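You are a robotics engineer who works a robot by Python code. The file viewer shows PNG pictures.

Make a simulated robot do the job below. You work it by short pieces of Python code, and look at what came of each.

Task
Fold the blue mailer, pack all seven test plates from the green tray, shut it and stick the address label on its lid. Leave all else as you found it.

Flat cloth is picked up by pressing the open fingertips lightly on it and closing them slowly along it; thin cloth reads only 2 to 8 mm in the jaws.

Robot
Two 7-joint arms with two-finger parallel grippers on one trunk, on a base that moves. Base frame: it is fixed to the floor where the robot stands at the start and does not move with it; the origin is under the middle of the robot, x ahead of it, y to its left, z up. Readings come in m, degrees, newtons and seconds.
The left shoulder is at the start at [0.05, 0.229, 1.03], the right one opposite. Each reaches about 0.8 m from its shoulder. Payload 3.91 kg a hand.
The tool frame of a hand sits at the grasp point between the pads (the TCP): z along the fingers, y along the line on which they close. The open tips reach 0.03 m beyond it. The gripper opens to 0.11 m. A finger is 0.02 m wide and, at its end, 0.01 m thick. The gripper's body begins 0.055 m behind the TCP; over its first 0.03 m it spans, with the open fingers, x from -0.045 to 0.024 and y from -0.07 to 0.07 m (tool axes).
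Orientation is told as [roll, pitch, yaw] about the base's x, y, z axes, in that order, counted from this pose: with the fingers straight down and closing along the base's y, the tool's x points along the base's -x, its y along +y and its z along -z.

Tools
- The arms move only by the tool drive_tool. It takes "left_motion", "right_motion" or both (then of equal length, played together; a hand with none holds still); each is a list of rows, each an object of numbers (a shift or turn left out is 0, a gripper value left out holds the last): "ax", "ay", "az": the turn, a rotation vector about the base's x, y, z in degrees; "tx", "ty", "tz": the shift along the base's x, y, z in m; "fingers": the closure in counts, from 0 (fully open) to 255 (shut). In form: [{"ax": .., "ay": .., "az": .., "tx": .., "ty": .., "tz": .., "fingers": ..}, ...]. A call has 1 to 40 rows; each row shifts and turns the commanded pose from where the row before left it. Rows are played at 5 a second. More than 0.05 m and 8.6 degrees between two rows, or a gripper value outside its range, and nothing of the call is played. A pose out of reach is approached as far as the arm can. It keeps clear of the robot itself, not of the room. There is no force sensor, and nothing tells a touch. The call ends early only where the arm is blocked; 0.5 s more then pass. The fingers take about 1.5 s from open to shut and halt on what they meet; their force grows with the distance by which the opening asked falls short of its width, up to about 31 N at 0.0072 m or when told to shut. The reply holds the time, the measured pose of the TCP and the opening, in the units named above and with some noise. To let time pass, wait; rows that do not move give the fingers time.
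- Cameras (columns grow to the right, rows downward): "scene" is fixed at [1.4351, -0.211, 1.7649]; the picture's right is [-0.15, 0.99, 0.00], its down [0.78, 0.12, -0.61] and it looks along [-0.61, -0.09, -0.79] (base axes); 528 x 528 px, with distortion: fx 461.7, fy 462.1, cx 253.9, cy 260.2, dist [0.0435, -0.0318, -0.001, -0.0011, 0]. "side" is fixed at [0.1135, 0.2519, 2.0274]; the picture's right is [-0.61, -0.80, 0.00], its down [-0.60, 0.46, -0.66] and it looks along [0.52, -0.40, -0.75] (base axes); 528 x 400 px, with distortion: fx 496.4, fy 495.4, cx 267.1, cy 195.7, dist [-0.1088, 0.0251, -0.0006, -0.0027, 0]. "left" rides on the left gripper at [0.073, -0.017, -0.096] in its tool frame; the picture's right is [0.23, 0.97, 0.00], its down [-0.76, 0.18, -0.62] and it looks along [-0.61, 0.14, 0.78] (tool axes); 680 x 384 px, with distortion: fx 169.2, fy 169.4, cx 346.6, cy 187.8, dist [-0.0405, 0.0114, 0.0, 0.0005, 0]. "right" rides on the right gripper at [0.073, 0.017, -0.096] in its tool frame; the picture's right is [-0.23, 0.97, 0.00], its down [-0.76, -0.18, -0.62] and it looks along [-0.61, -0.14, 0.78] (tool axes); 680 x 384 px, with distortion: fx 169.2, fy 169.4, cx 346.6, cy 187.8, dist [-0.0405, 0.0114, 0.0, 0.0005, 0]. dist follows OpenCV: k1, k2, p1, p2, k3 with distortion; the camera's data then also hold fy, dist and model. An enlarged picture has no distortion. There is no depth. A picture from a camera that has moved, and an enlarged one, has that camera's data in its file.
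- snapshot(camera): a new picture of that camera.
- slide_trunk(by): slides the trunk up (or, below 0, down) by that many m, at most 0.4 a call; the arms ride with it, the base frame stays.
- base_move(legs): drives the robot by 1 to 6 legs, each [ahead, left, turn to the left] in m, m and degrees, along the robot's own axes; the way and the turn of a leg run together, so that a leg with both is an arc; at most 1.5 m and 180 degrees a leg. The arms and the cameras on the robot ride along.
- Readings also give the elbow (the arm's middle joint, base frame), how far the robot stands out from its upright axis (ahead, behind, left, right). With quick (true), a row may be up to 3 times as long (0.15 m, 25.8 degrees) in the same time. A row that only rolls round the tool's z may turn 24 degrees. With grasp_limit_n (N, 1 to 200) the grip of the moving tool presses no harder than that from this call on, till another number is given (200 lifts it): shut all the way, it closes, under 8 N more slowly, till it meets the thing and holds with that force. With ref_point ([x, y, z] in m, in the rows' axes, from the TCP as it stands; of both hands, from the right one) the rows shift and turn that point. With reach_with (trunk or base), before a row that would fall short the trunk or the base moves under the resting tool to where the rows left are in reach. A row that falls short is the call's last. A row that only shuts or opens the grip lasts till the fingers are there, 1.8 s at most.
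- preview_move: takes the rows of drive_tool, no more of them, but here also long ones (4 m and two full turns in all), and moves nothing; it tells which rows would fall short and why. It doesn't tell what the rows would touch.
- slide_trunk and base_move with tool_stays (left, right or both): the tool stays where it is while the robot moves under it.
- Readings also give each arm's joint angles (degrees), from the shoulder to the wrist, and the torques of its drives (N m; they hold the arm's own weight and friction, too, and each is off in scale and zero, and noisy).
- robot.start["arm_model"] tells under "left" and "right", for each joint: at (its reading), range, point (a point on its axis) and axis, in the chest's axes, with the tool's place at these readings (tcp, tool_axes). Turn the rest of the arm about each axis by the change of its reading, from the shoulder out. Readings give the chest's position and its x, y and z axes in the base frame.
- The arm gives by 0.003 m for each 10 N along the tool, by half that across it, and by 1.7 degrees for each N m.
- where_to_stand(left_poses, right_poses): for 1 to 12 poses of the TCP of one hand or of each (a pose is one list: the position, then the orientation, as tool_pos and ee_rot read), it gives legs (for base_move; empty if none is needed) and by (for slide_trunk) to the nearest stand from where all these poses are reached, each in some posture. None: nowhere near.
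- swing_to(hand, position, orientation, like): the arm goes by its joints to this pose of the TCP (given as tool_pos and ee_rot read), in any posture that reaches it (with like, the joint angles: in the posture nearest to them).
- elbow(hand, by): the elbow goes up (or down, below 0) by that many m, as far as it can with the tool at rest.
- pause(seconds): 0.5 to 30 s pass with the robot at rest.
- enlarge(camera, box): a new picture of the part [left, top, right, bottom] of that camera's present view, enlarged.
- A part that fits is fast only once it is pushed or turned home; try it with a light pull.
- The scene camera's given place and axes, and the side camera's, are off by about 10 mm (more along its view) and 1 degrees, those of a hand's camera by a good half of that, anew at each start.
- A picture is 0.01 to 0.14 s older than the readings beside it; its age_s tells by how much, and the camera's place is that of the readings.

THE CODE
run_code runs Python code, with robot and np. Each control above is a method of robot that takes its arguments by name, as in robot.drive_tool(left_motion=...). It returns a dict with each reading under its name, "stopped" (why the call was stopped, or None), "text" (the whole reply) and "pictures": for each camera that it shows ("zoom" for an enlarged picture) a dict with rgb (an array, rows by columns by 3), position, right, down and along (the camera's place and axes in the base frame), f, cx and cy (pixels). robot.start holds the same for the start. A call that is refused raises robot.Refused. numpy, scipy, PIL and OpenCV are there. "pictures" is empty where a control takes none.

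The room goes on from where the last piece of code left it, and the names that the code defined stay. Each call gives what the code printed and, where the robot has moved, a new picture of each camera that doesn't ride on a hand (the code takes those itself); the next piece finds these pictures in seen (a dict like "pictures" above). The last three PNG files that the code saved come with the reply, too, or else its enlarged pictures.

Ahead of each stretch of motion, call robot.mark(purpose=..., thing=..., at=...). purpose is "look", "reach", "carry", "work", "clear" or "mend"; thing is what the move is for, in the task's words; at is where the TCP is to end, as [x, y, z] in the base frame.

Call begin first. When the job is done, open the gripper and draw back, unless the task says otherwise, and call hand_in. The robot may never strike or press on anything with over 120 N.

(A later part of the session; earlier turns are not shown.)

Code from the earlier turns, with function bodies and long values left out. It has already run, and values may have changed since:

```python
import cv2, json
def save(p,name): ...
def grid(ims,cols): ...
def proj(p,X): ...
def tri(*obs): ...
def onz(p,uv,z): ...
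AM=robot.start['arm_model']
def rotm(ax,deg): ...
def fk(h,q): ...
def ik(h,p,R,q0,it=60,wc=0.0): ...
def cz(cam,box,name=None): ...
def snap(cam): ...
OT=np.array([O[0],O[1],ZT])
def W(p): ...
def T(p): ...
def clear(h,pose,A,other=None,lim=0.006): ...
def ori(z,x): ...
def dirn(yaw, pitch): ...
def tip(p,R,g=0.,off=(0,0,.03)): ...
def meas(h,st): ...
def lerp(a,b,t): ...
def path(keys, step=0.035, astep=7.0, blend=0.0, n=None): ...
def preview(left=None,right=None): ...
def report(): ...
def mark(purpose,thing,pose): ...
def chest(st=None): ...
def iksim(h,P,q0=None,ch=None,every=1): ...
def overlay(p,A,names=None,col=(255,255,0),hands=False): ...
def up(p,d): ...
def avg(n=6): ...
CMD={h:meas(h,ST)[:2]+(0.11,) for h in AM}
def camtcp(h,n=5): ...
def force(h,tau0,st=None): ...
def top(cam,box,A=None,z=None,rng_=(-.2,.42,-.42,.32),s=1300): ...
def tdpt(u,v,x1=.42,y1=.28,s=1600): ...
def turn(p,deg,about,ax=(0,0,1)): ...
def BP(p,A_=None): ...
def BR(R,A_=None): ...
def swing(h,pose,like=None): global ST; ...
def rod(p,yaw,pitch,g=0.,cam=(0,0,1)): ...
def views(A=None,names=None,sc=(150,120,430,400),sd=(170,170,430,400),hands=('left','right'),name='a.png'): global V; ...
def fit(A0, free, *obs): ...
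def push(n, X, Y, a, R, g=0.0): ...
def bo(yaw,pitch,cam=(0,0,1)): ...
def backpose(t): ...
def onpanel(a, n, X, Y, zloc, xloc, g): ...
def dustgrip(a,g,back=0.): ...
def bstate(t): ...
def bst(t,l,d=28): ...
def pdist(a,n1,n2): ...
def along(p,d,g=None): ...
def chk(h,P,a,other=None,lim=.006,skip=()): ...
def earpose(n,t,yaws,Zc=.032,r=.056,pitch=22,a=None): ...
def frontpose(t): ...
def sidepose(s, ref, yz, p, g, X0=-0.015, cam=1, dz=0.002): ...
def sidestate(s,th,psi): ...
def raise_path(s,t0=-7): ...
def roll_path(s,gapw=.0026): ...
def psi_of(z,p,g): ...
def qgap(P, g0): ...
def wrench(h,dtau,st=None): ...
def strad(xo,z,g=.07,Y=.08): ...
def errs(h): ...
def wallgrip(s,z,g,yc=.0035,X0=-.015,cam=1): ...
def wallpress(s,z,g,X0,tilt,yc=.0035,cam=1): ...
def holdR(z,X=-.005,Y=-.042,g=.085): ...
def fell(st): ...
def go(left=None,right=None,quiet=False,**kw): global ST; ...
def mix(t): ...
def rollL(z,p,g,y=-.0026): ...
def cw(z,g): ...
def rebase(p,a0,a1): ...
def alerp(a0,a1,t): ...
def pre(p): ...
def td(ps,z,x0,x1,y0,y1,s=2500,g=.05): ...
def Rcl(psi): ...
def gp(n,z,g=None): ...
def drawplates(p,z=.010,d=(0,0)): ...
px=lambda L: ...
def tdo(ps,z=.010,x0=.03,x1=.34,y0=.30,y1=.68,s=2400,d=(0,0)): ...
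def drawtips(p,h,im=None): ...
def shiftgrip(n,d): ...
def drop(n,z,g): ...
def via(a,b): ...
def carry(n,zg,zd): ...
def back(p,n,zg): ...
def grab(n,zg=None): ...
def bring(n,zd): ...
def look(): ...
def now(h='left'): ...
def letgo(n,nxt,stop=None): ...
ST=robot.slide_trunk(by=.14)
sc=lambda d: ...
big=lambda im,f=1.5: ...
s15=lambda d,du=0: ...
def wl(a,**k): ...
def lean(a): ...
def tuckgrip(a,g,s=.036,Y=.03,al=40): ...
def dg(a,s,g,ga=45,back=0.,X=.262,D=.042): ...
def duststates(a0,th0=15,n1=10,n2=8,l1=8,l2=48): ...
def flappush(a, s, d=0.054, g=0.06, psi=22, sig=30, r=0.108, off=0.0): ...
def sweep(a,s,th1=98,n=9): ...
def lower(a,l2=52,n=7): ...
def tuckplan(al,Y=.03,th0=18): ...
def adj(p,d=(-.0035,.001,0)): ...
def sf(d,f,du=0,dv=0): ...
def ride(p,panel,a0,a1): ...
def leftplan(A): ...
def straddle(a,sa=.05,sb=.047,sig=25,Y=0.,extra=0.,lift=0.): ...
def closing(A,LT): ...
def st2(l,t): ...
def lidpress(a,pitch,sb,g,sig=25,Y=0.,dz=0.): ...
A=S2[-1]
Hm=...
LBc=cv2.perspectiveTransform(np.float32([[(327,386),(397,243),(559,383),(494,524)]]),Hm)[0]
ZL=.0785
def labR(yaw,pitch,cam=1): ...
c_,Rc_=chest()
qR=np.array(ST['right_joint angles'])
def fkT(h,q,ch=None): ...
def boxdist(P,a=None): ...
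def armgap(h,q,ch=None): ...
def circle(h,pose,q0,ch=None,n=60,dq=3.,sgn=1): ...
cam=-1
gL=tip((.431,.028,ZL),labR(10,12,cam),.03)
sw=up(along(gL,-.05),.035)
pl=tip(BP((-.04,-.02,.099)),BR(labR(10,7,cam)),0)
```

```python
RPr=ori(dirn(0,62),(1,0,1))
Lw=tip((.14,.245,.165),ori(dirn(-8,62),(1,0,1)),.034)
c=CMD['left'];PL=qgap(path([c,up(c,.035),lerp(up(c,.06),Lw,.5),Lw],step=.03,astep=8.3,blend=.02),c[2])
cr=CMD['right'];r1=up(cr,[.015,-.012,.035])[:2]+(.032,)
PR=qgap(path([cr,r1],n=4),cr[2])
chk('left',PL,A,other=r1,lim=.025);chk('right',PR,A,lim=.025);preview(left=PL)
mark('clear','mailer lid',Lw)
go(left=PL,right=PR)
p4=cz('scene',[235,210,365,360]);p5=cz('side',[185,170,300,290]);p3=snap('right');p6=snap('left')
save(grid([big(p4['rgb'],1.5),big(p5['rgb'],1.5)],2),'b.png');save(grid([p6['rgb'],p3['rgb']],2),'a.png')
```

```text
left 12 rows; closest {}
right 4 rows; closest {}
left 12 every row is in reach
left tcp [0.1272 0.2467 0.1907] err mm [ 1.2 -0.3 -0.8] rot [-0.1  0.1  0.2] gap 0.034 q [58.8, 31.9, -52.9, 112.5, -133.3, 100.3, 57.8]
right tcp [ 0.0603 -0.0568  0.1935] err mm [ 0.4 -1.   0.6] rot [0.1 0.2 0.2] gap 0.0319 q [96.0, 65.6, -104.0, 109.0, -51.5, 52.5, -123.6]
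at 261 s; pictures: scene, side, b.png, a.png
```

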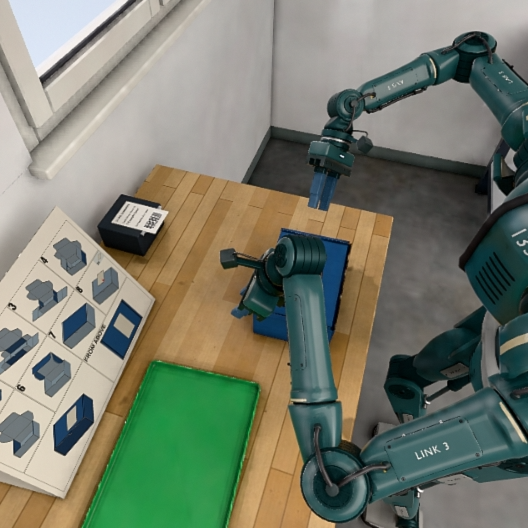

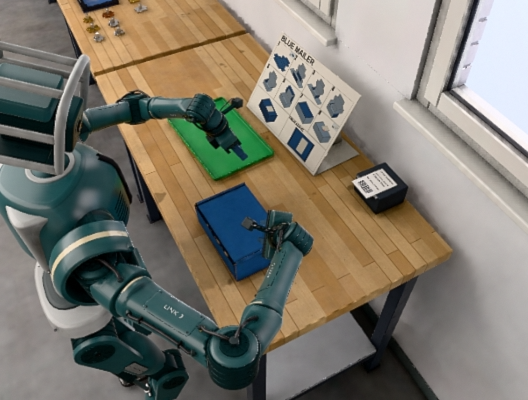

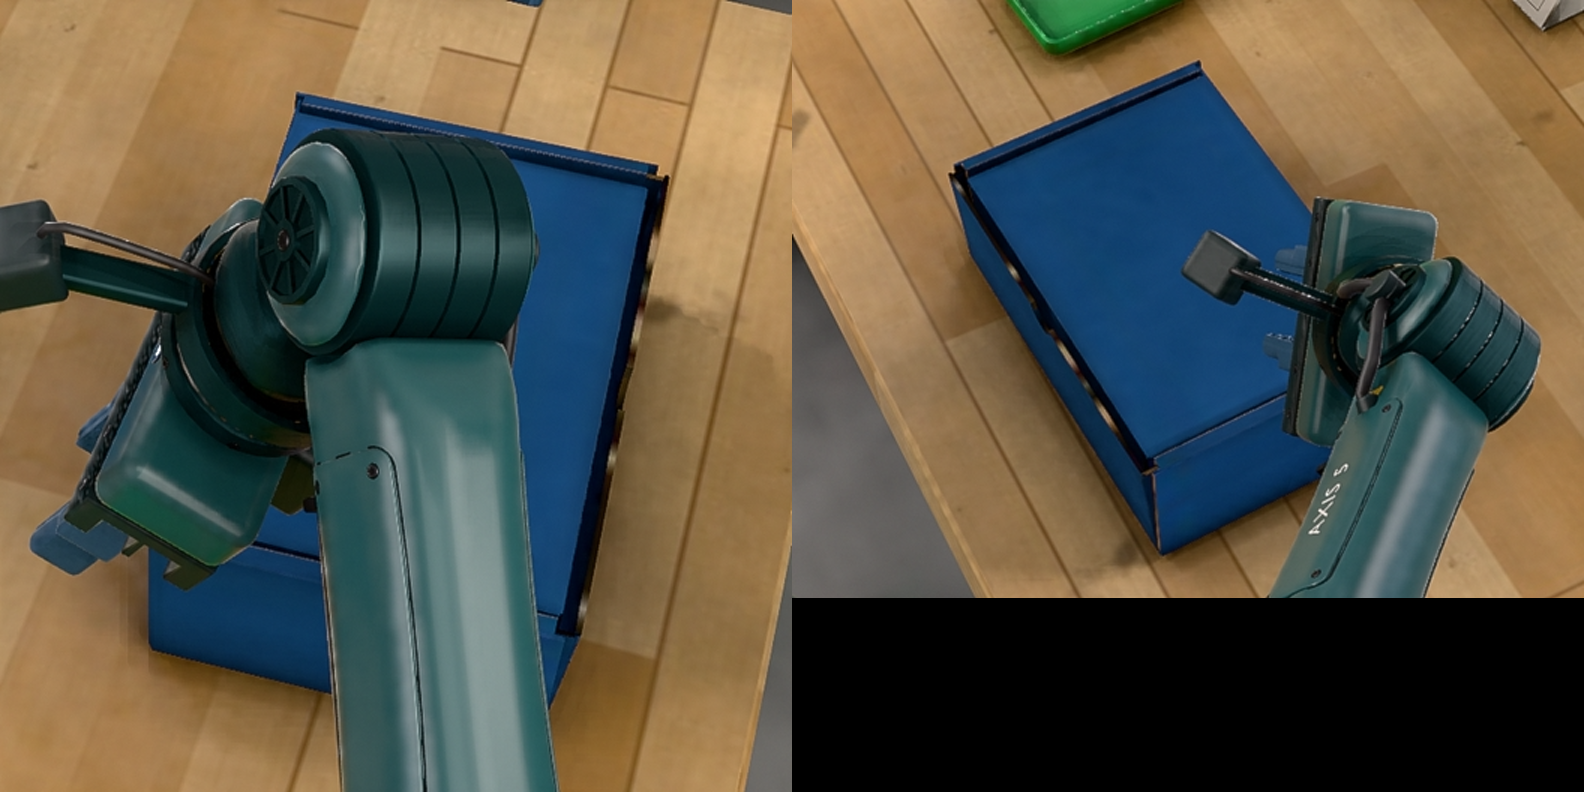

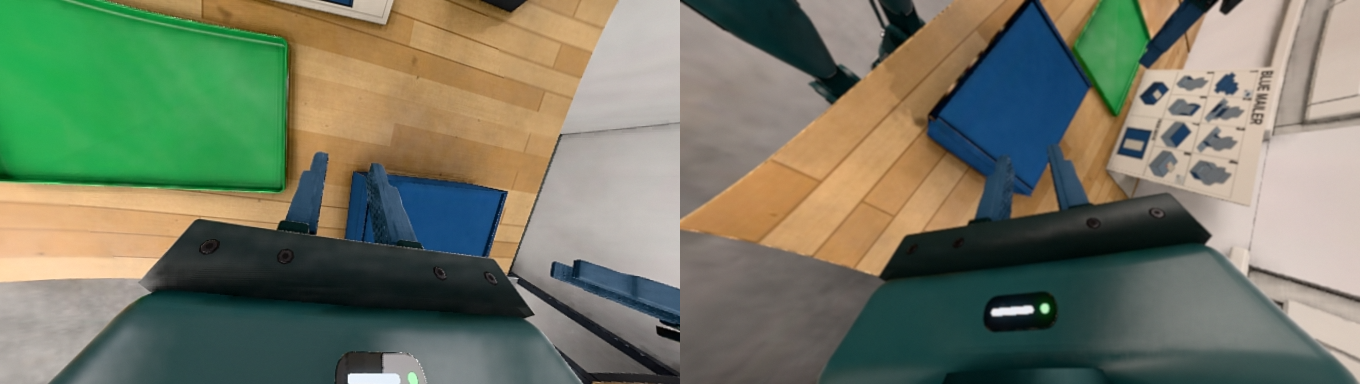

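```python
c_,Rc_=chest();qR=np.array(ST['right_joint angles'])
RL=labR(12,15,-1);gL=tip((.431,.028,ZL),RL,.032);sw=up(along(gL,-.055),.025)
q,e,m=ik('right',Rc_.T@(sw[0]-c_),Rc_.T@sw[1],[80,22,-110,65,-16,-33,28],it=80);print(np.round(q),e,fkT('right',q)[2][3])
for t in np.linspace(0,1,9):
    qq=qR+(q-qR)*t;p,R,pts=fkT('right',qq);print(round(t,2),np.round(p,3),clear('right',(p,R,.032),A,other=CMD['left'],lim=.03),armgap('right',qq))
qs=iksim('right',path([sw,along(gL,-.03),gL],step=.02),q0=q,every=2);print([armgap('right',x) for x in qs])
mark('reach','address label',gL)
swing('right',sw,like=q)
p3=cz('right',[250,70,450,250]);save(grid([big(drawtips(p3,'right'),1.25),big(cz('scene',[92,175,260,290])['rgb'],1.25)],2),'a.png')
```

```text
[  80.   23. -110.   67.  -13.  -33.   28.] 2.5859481014818897e-06 [-0.0328 -0.2074  0.3037]
0.0 [ 0.061 -0.055  0.194] {} 0.238
0.12 [ 0.106 -0.03   0.193] {} 0.217
0.25 [ 0.151 -0.009  0.19 ] {} 0.194
0.38 [0.196 0.006 0.185] {} 0.169
0.5 [0.238 0.016 0.177] {} 0.142
0.62 [0.276 0.021 0.166] {} 0.115
0.75 [0.309 0.02  0.154] {} 0.088
0.88 [0.334 0.017 0.14 ] {} 0.064
1.0 [0.351 0.01  0.125] {} 0.045
0 [  74   21 -103   61  -16  -29   24] err 0.0000 margin 44 elbow [-0.04 -0.2   0.28]
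2 [ 68  14 -92  45 -23 -21  22] err 0.0000 margin 37 elbow [-0.04 -0.16  0.25]
3 [ 66   8 -86  33 -31 -15  24] err 0.0000 margin 31 elbow [-0.04 -0.13  0.24]
[0.036, 0.029, 0.028, 0.028]
None
left tcp [0.1272 0.2466 0.1906] err mm [ 1.2 -0.4 -0.9] rot [-0.1  0.1  0.1] gap 0.034 q [58.5, 32.0, -53.0, 112.5, -133.4, 100.0, 57.6]
right tcp [0.3511 0.0104 0.1247] err mm [ 0.4  0.1 -0.3] rot [-0.   0.2 -0.2] gap 0.0319 q [76.8, 23.5, -104.8, 66.3, -12.6, -32.3, 23.3]
at 264 s; pictures: scene, side, a.png
```

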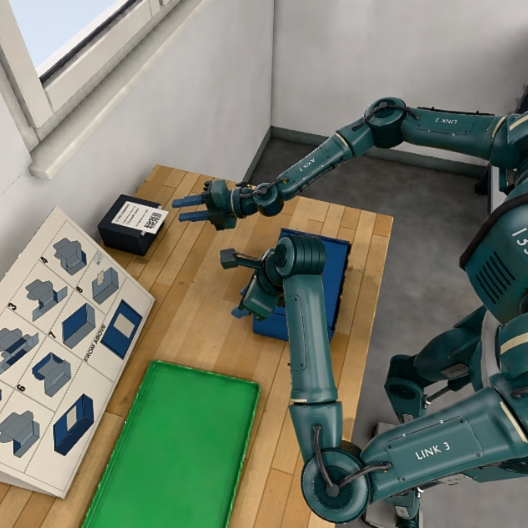

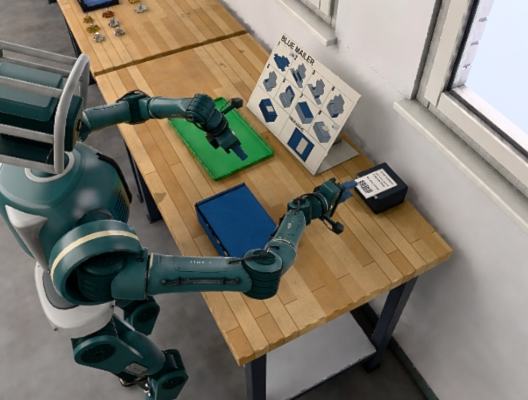

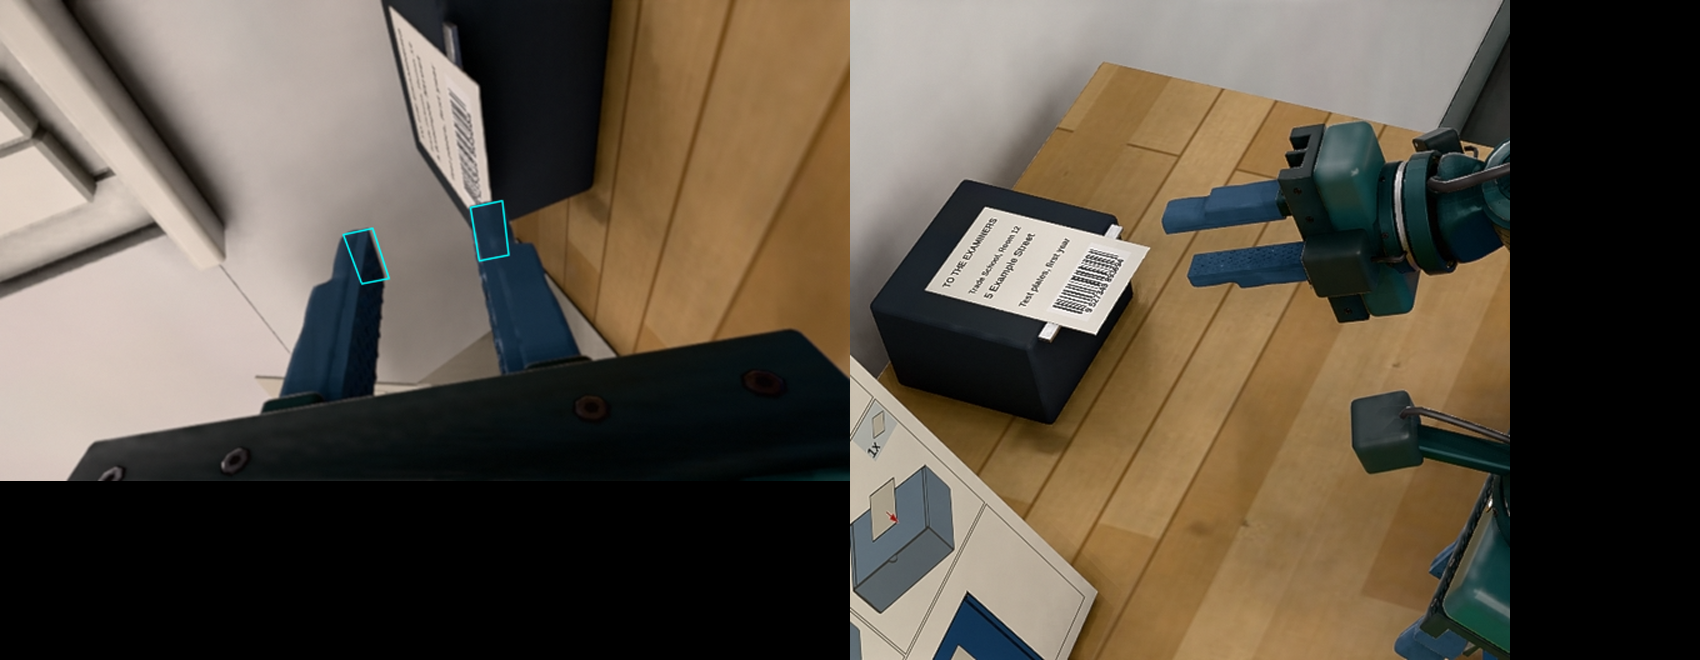

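```python
p3=cz('right',[330,40,450,200]);p5=cz('side',[335,160,395,205]);p4=cz('scene',[135,185,205,245])
LM={'fr':(.5272,-.0101),'fl':(.5274,.0655),'nl':(.4139,.066),'nr':(.4141,-.0095)}
def drawlab(p,d=(0,0,0),z=ZL):
    im=drawtips(p,'right');Q=np.array([W(np.array((x,y,z))+d) for x,y in LM.values()]);cv2.polylines(im,[np.round(proj(p,Q)*16).astype(np.int32)],True,(255,0,255),1,cv2.LINE_AA,4)
    Q=np.array([W(np.array((x,y,z-.0005))+d) for x,y in ((.437,-.0218),(.4375,.0773))]);cv2.polylines(im,[np.round(proj(p,Q)*16).astype(np.int32)],False,(0,255,0),1,cv2.LINE_AA,4);return im
save(grid([big(drawlab(p3),1.3),big(drawlab(p4),1.3),big(p3['rgb'],1.3),big(drawlab(p5),1.3)],2),'a.png')
PA=path([CMD['right'],up(along(gL,-.032),-.002),gL],step=.018,blend=.012);preview(right=PA)
```

```text
right 4 every row is in reach
at 264 s; pictures: scene, side, a.png
```

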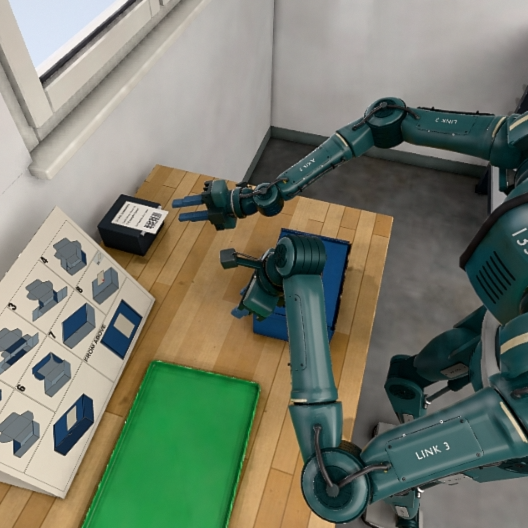

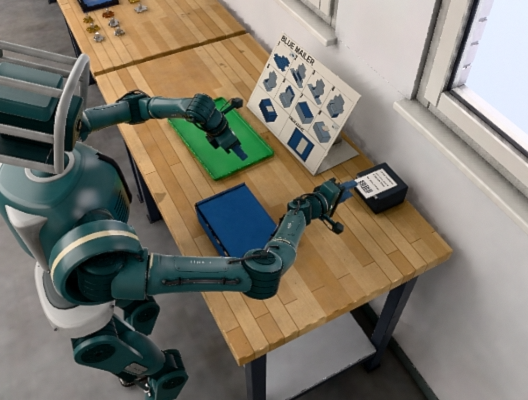

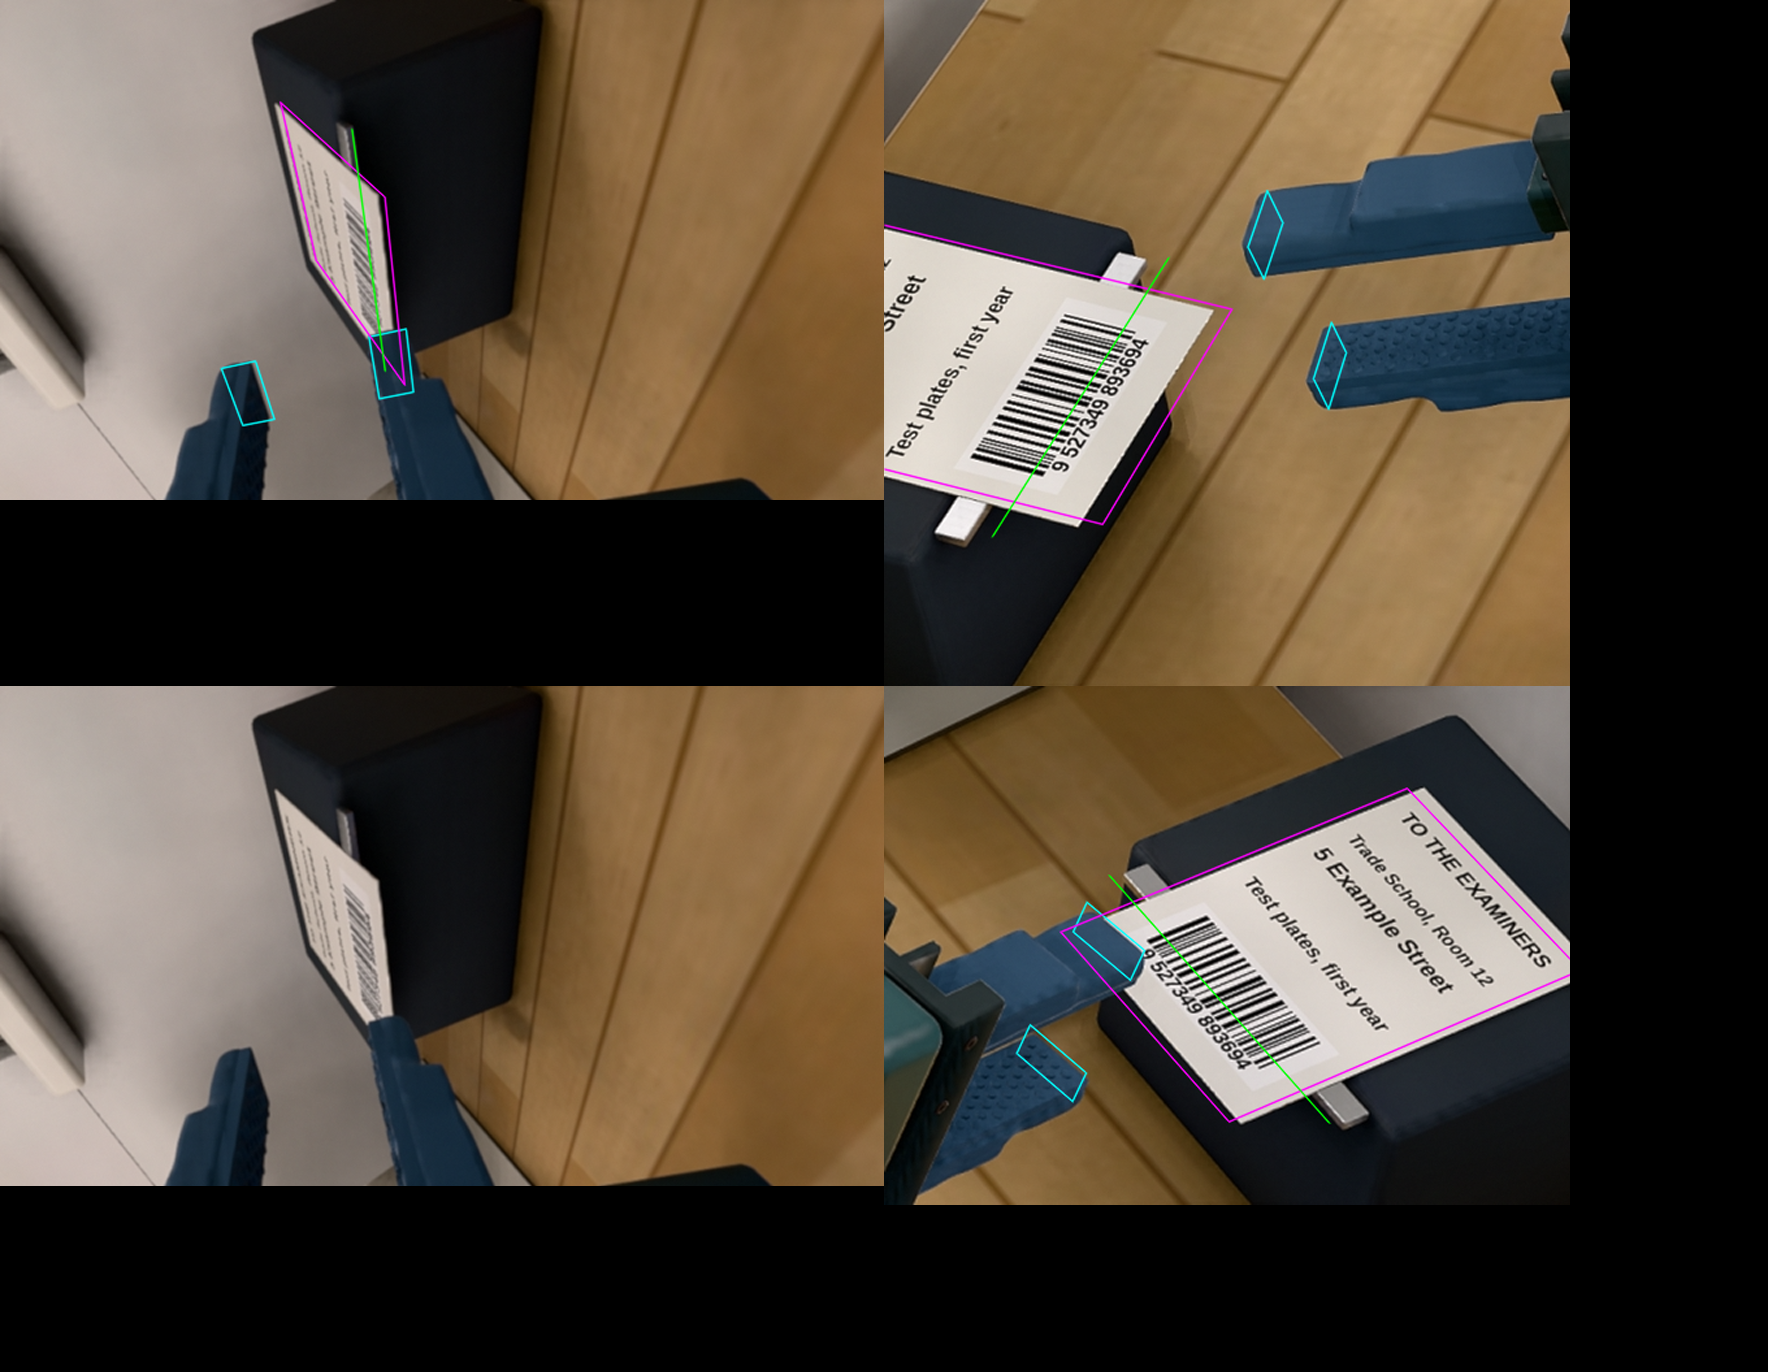

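```python
ZL=.0798;gL=tip((.4335,.029,ZL),RL,.032)
PA=path([CMD['right'],up(along(gL,-.032),-.002),gL],step=.018,blend=.012)
go(right=PA);print(T(ST['right_elbow']),armgap('right',np.array(ST['right_joint angles'])))
p3=cz('right',[290,70,430,230]);p5=cz('side',[335,160,395,205]);p4=cz('scene',[135,185,205,245])
d=np.array([.0035,0,0])
save(grid([drawlab(p3,d,ZL),p3['rgb'],drawlab(p4,d,ZL),p5['rgb']],2),'a.png')
```

```text
left tcp [0.1272 0.2466 0.1909] err mm [ 1.2 -0.4 -0.6] rot [0.  0.1 0.2] gap 0.034 q [58.6, 32.0, -53.0, 112.5, -133.4, 100.0, 57.6]
right tcp [0.4052 0.0233 0.0876] err mm [0.1 0.5 0.2] rot [-0.2  0.1 -0.1] gap 0.0319 q [69.1, 6.7, -96.5, 31.1, -30.5, -15.3, 34.5]
[-0.0309 -0.1192  0.2535] 0.033
at 266 s; pictures: scene, side, a.png
```

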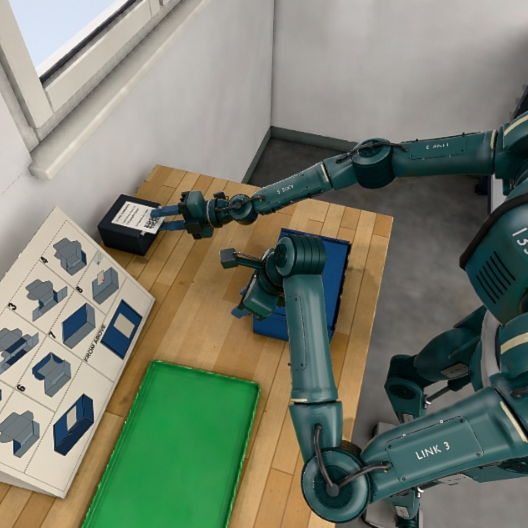

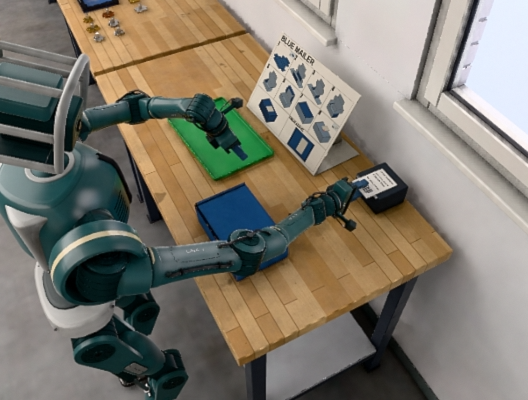

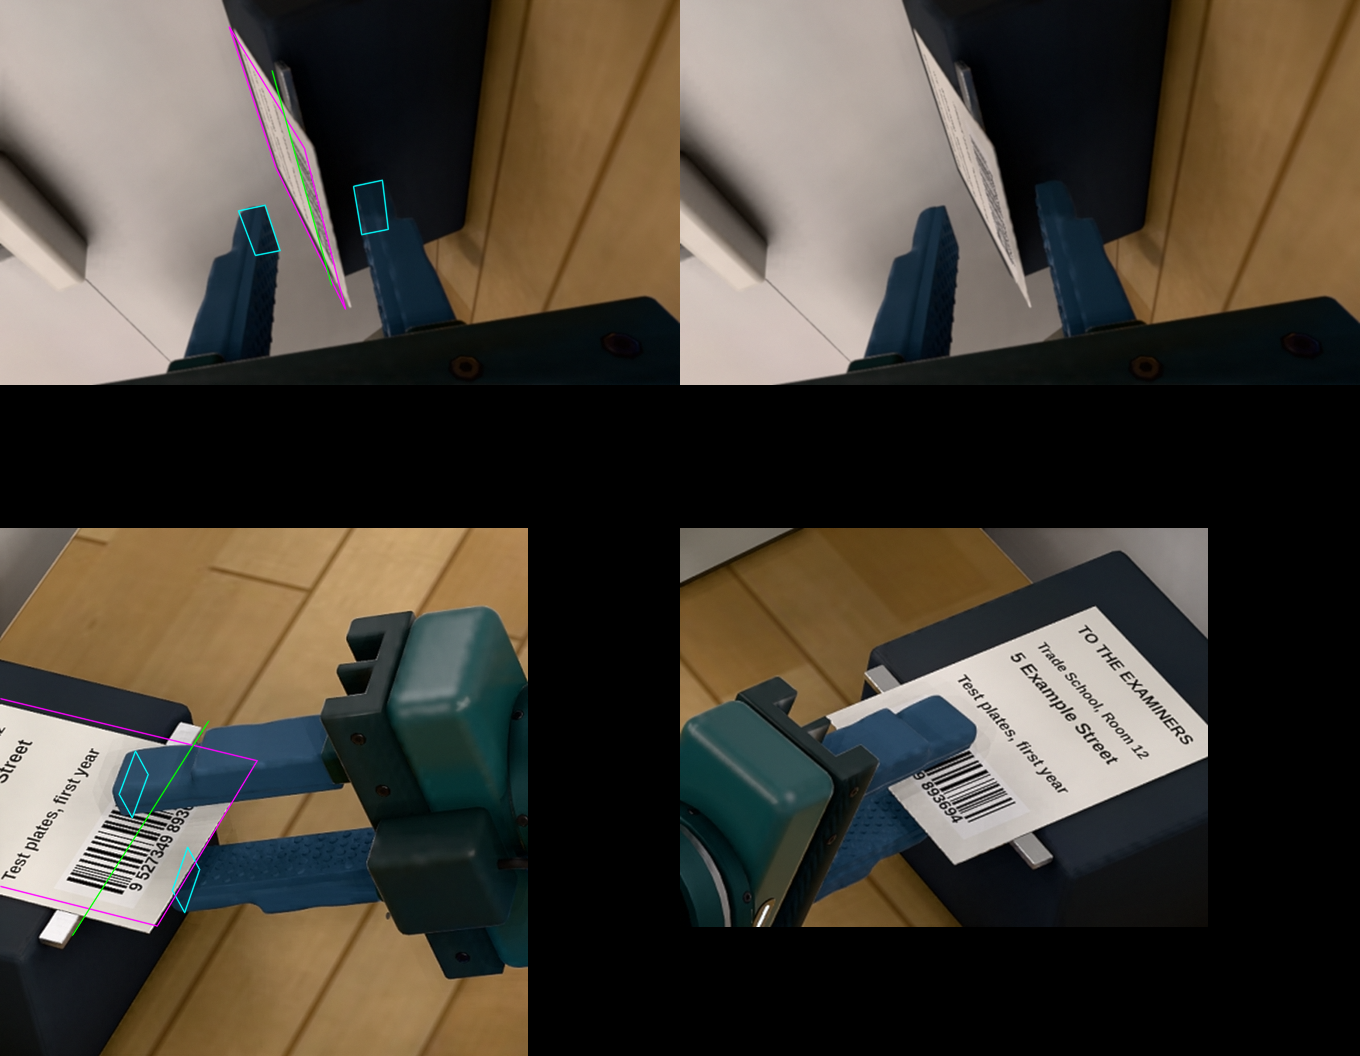

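```python
g1=(gL[0]+[0,0,.0015],RL,0.)
go(right=[g1,g1,g1]);print(errs('right'))
def lablook(name='a.png'):
    global p3,p4,p5
    p3=cz('right',[270,20,450,230]);p5=cz('side',[320,145,415,220]);p4=cz('scene',[92,170,222,270])
    save(grid([p3['rgb'],p5['rgb'],p4['rgb']],3),name)
lablook()
```

```text
left tcp [0.1268 0.2467 0.191 ] err mm [ 0.7 -0.2 -0.5] rot [0.  0.1 0.2] gap 0.034 q [58.5, 32.0, -53.0, 112.5, -133.4, 100.0, 57.6]
right tcp [0.406  0.0232 0.096 ] err mm [0.9 0.4 7.1] rot [-0.2 -1.  -0.1] gap 0.0011 q [69.3, 7.3, -96.1, 32.5, -31.5, -16.4, 34.7]
(array([0.9064, 0.3868, 7.108 ]), 1.1)
at 267 s; pictures: scene, side
```

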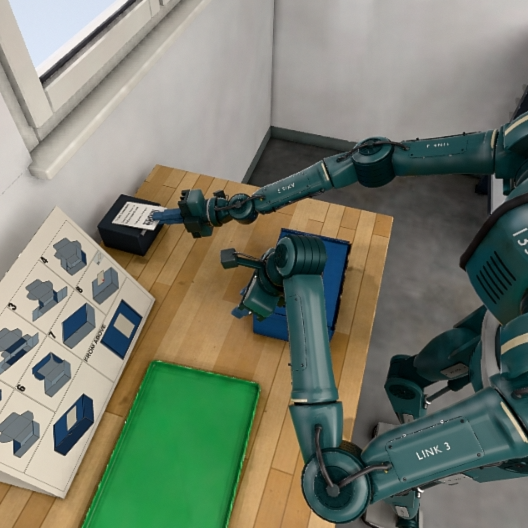

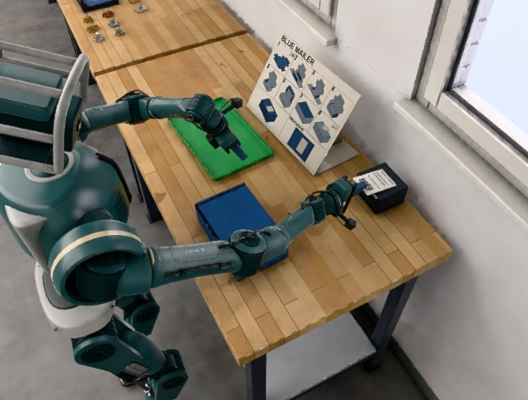

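```python
def lablook(name='a.png'):
    global p3,p4,p5
    p3=cz('right',[270,20,450,230]);p5=cz('side',[320,145,415,220]);p4=cz('scene',[92,170,222,270])
    save(grid([p3['rgb'],p5['rgb'],p4['rgb'],cz('right',[320,110,400,200])['rgb']],2),name)
lablook();print(ST['right_joint torques']);r,p=now('right');m=meas('right',ST);print(T(p['position'])-m[1]@np.array([.073,.017,-.096])-CMD['right'][0])
```

```text
[11.87, -0.18, 2.71, 0.25, 0.09, 0.01, 0.17]
[0.0009 0.0001 0.0066]
at 267 s; pictures: a.png
```

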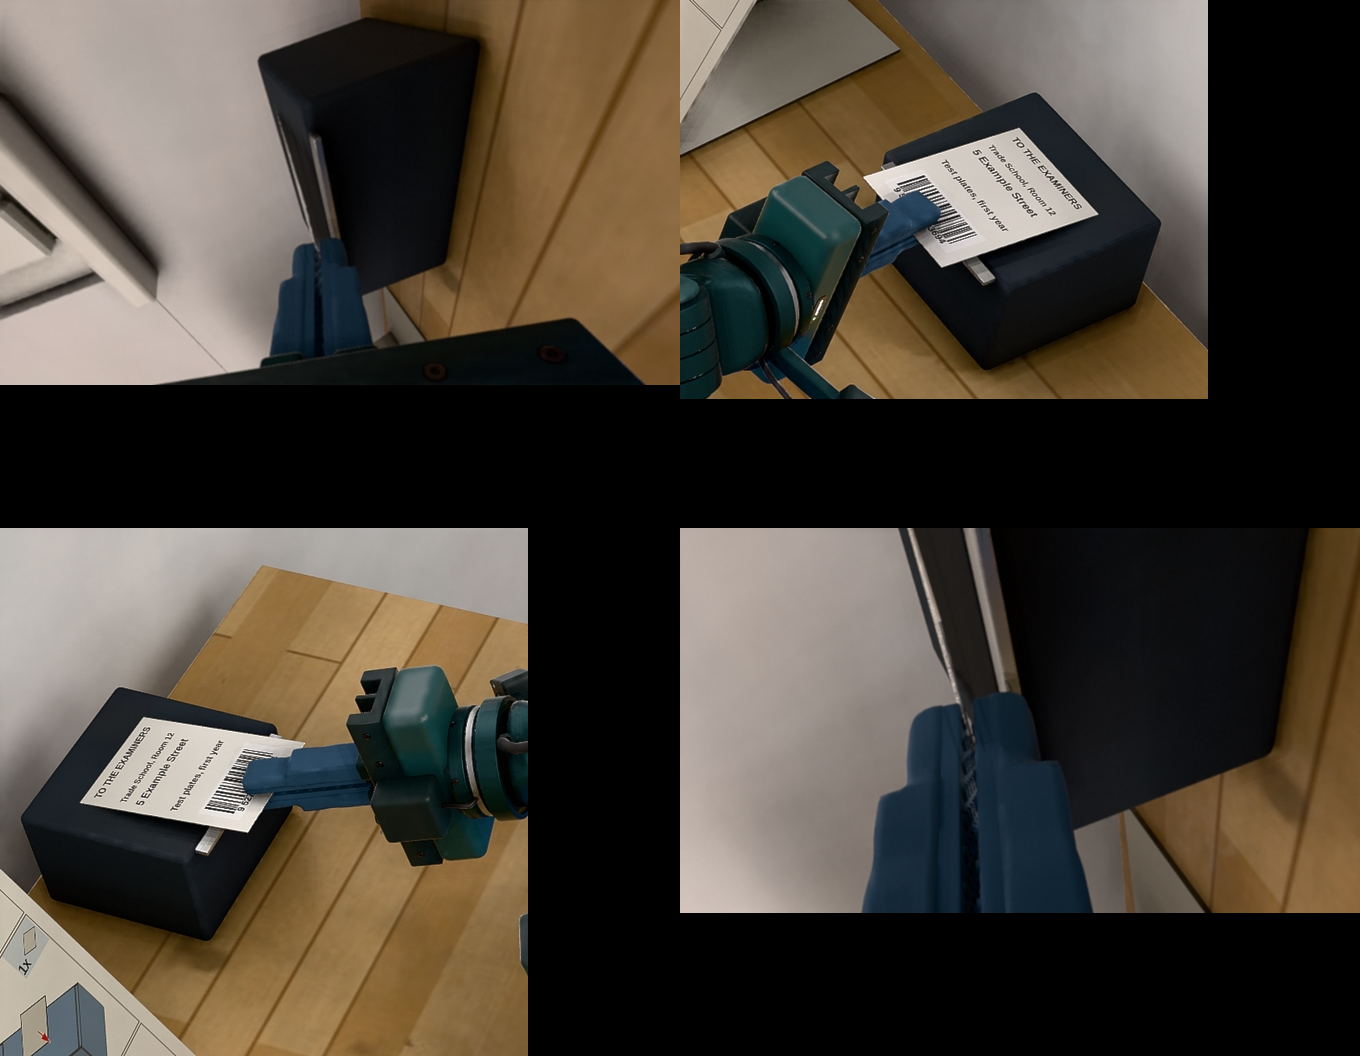

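```python
c=CMD['right'];RL2=rotm((0,0,1),A['yaw'])@labR(12,12,-1)
DB=.13
pre_=tip(BP((-.04,-.02,.158)),RL2,0.);tgt=up(pre_,[DB,0,0])
k1=up(c,[.001,0,.022]);k2=up(c,[-.002,0,.048]);k3=(up(c,[-.07,.005,.075])[0],lerp(c,tgt,.3)[1],0.)
PR=[up(c,.011),k1]+path([k1,k2,k3,tgt],step=.035,blend=.025)
chk('right',PR,A,other=CMD['left'],lim=.04);preview(right=PR)
qs=iksim('right',PR,every=4);print([armgap('right',x) for x in qs])
mark('carry','address label',tip(BP((-.04,-.02,.098)),RL2,0.))
go(right=PR[:4]);print(errs('right'));lablook()
```

```text
right 12 rows; closest {'body:back': (39.5, 9), 'body:lid': (37.0, 9)}
right 12 every row is in reach
0 [ 70   8 -94  34 -25 -16  27] err 0.0000 margin 31 elbow [-0.03 -0.13  0.26]
4 [ 71  26 -89  74  -7 -35   4] err 0.0000 margin 49 elbow [-0.05 -0.22  0.27]
8 [ 59  37 -82 106 -13 -54  -2] err 0.0000 margin 38 elbow [-0.1  -0.28  0.23]
11 [ 48  40 -79 124 -22 -66  -6] err 0.0000 margin 20 elbow [-0.13 -0.29  0.2 ]
[0.042, 0.052, 0.073, 0.074, 0.075, 0.076, 0.075, 0.074, 0.074, 0.073, 0.072, 0.076]
left tcp [0.1272 0.2467 0.1908] err mm [ 1.2 -0.3 -0.7] rot [0.  0.1 0.2] gap 0.034 q [58.6, 32.0, -53.0, 112.5, -133.4, 100.1, 57.6]
right tcp [0.367  0.0245 0.1519] err mm [ 1.2 -1.   0.2] rot [-0.3  0.4 -0.1] gap 0.0 q [81.1, 20.3, -107.4, 63.3, -7.2, -30.7, 21.7]
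(array([ 1.1671, -1.1119,  0.1797]), np.float64(0.0))
at 268 s; pictures: scene, side, a.png
```

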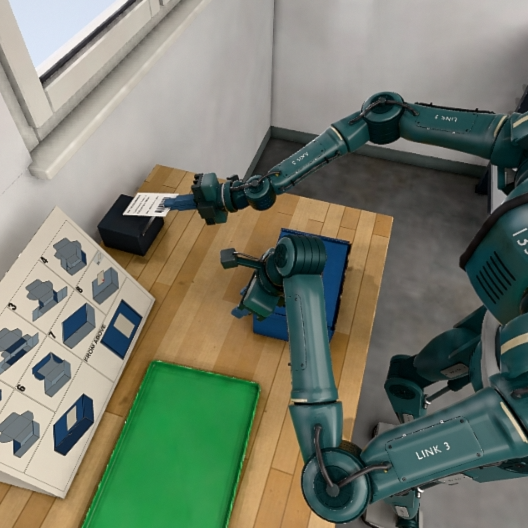

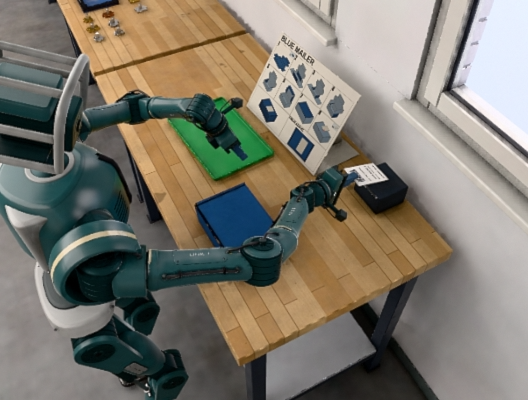

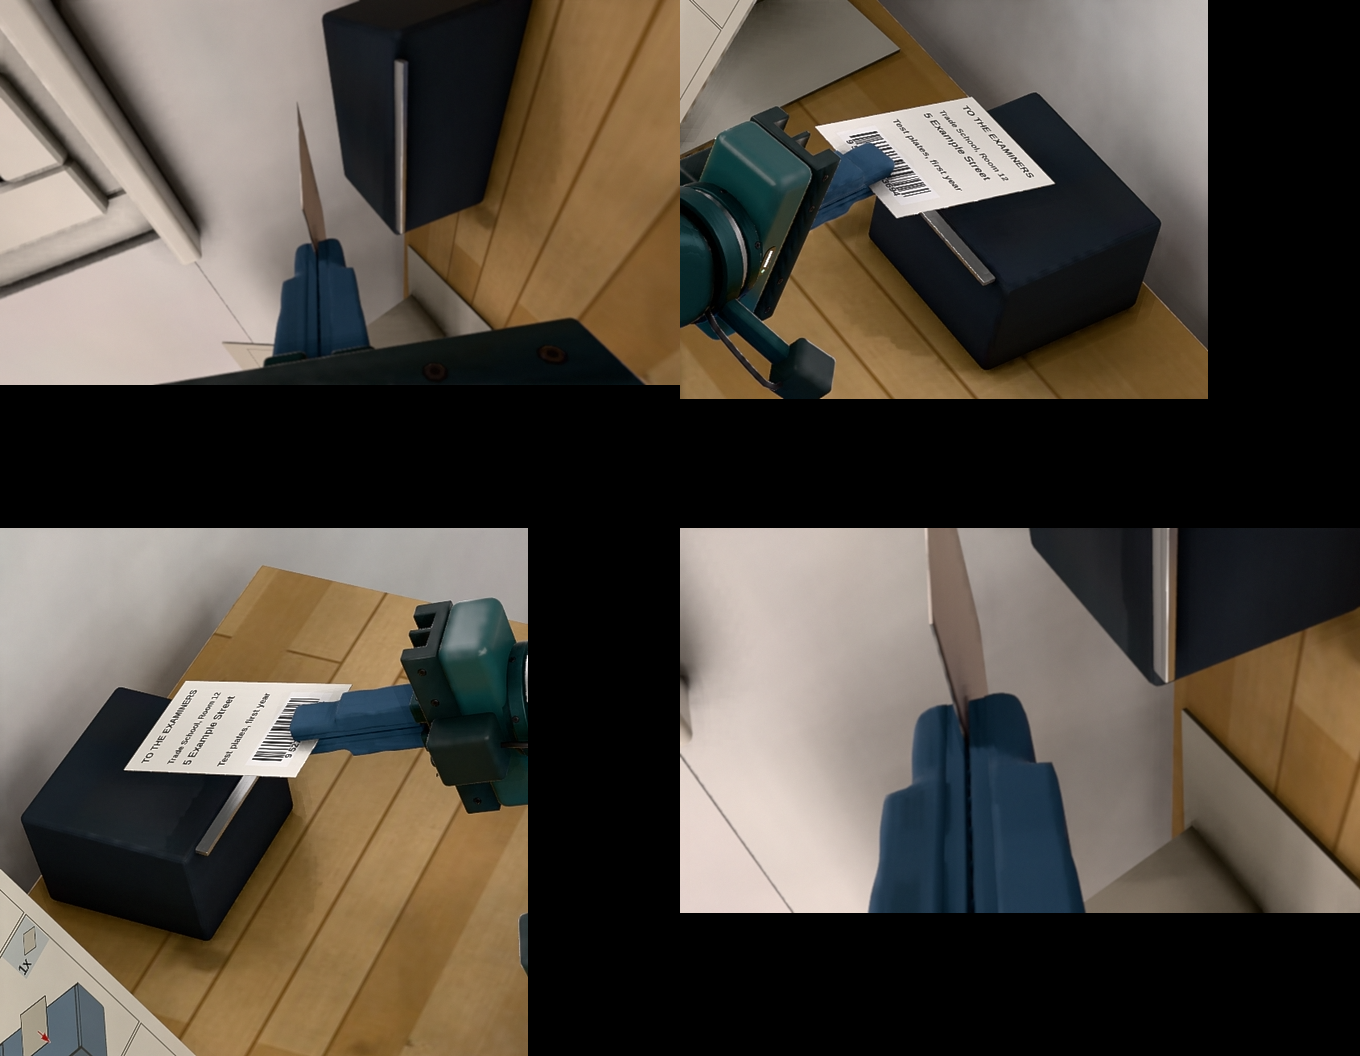

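```python
od=sf({'fl':(972,97),'fr':(1055,183),'nr':(893,217),'nl':(816,125)},1,680);oc=sf({'fr':(185,681),'fl':(124,769),'nl':(296,777),'nr':(351,684)},1,0,528)
m=meas('right',ST);Q=np.array([T(tri((p4,oc[k]),(p5,od[k]))[0]) for k in ('fr','fl','nl','nr')]);print(Q)
LH=(Q-[.0015,0,-.001]-m[0])@m[1];print(LH);LH[:,1]=0
go(right=PR[4:],quiet=True)
ST=robot.base_move(legs=[[-DB,0.,0.]]);print(ST['stopped'])
for h in AM: CMD[h]=meas(h,ST)[:2]+(CMD[h][2],)
report();print(chest()[0])
p4=cz('scene',[235,200,385,360]);p5=cz('side',[175,170,300,290]);p3=cz('right',[270,20,560,230]);p6=cz('left',[330,40,600,260])
save(grid([big(p4['rgb'],1.5),big(p5['rgb'],1.5)],2),'b.png');save(grid([p6['rgb'],p3['rgb']],2),'a.png')
```

```text
[[ 0.4924 -0.0082  0.1184]
 [ 0.4923  0.0677  0.1182]
 [ 0.3814  0.0684  0.1479]
 [ 0.3805 -0.007   0.1484]]
[[ 0.0593 -0.0001  0.1181]
 [-0.0149 -0.0004  0.1343]
 [-0.0401 -0.0007  0.0223]
 [ 0.0333 -0.0004  0.0052]]
None
left tcp [-0.0029  0.2474  0.1914] err mm [0. 0. 0.] rot [0. 0. 0.] gap 0.034 q [58.8, 31.9, -52.8, 112.5, -133.2, 100.3, 57.6]
right tcp [-0.0141  0.0546  0.1623] err mm [0. 0. 0.] rot [0. 0. 0.] gap 0.0 q [78.5, 37.0, -112.1, 123.7, -17.1, -74.7, 18.4]
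[-0.5024  0.1239  0.3624]
at 271 s; pictures: scene, side, b.png, a.png
```

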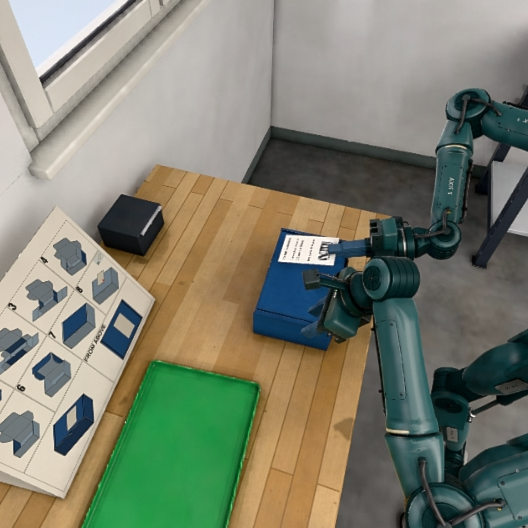

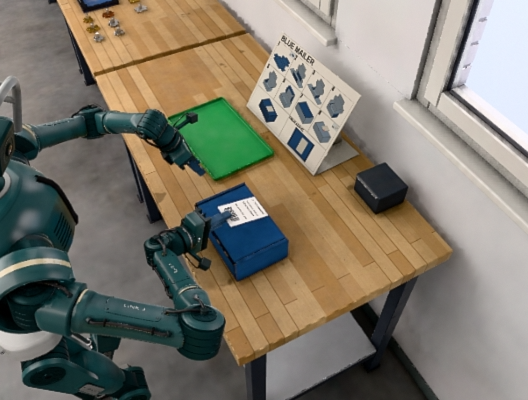

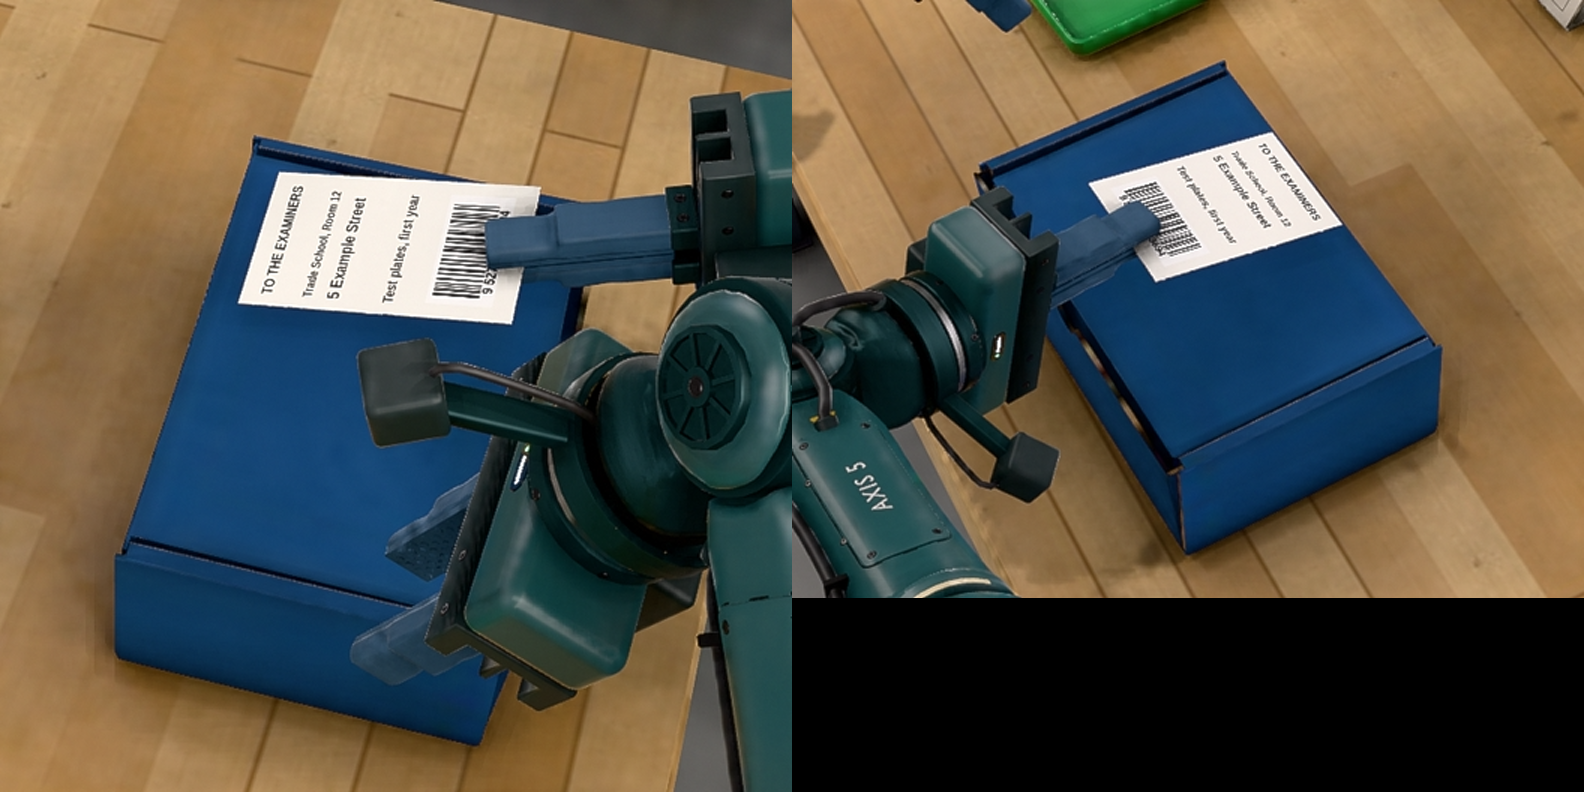

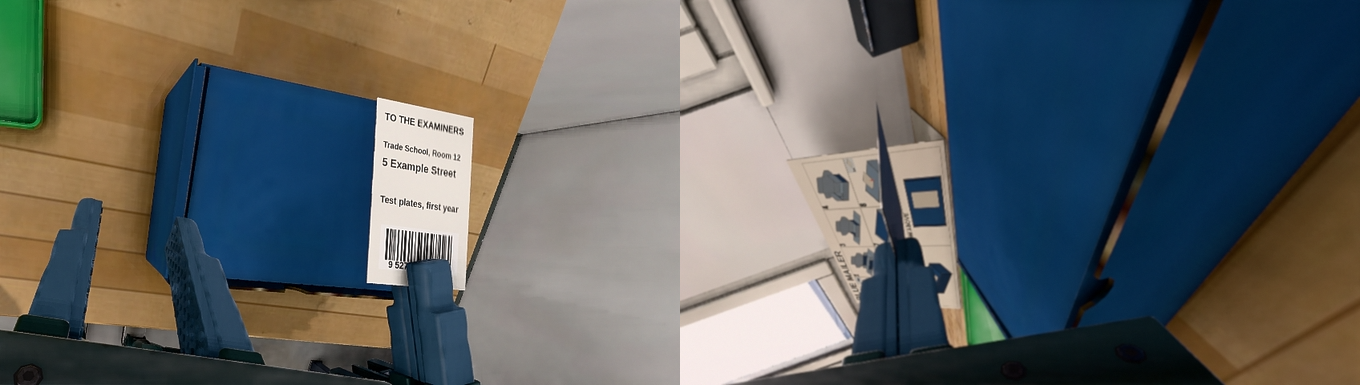

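```python
oc=sf({'fr':(277,172),'fl':(238,304),'nl':(512,324),'nr':(541,186),'bl':(131,538),'br':(259,152),'swLB':(116,554),'swRB':(255,136)},1.5)
od=sf({'fl':(1272,132),'fr':(1341,226),'nr':(1156,282),'nl':(1089,183),'bl':(1222,77),'br':(1426,336),'swLB':(1225,61),'swRB':(1441,346)},1.5,792)
Z={k:T(tri((p4,oc[k]),(p5,od[k]))[0]) for k in oc};print(Z)
m=meas('right',ST);Qa=LH@m[1].T+m[0];Qc=np.array([Z[k] for k in ('fr','fl','nl','nr')]);print('arm',Qa,'cam-arm',(Qc-Qa).mean(0))
oS=sf({'swRB':(255,136),'swLB':(116,554),'cLB':(116,658),'cLF':(478,744)},1.5)
oD=sf({'swLB':(1225,61),'swRB':(1441,346),'cRB':(1437,429),'cRF':(1188,553),'fwR':(1172,471),'fwL':(977,175),'lidR':(1169,456)},1.5,792)
Ac=fit(wl(A,lid=89.5,back=91),['x','y','z','yaw','front'],(p4,oS),(p5,oD))
fit(wl(A,lid=89.5,back=91),['x','y','z','yaw'],(p6,{'swLB':(196,59),'cLB':(165,96),'cLF':(147,259)}))
print(T(onz(p5,((1169-792)/1.5,456/1.5),OT[2]+.083)))
save(grid([overlay(p6,Ac,['lid','stripL','stripR','front','sideL']),overlay(p3,Ac,['lid','front'])],2),'a.png')
```

```text
{'fr': array([0.1136, 0.0276, 0.1342]), 'fl': array([0.1105, 0.1044, 0.1345]), 'nl': array([-0.0018,  0.0994,  0.1588]), 'nr': array([0.0012, 0.0226, 0.159 ]), 'bl': array([0.1262, 0.1976, 0.0824]), 'br': array([ 0.1357, -0.0267,  0.0842]), 'swLB': array([0.1313, 0.2071, 0.0836]), 'swRB': array([ 0.14  , -0.0362,  0.0839])}
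arm [[ 0.1125  0.0277  0.1357]
 [ 0.109   0.1036  0.1355]
 [-0.0033  0.0991  0.1594]
 [-0.0007  0.0238  0.1598]] cam-arm [ 0.0015 -0.0001 -0.001 ]
{'x': 0.0553, 'y': 0.0831, 'z': -0.0005, 'yaw': 2.1, 'front': 87.2} rms 1.2 {'lidR': [3.2, 0.4]}
{'x': 0.0546, 'y': 0.0817, 'z': 0.0023, 'yaw': 2.7} rms 1.0 {}
[-0.021  -0.0298  0.083 ]
at 271 s; pictures: a.png
```

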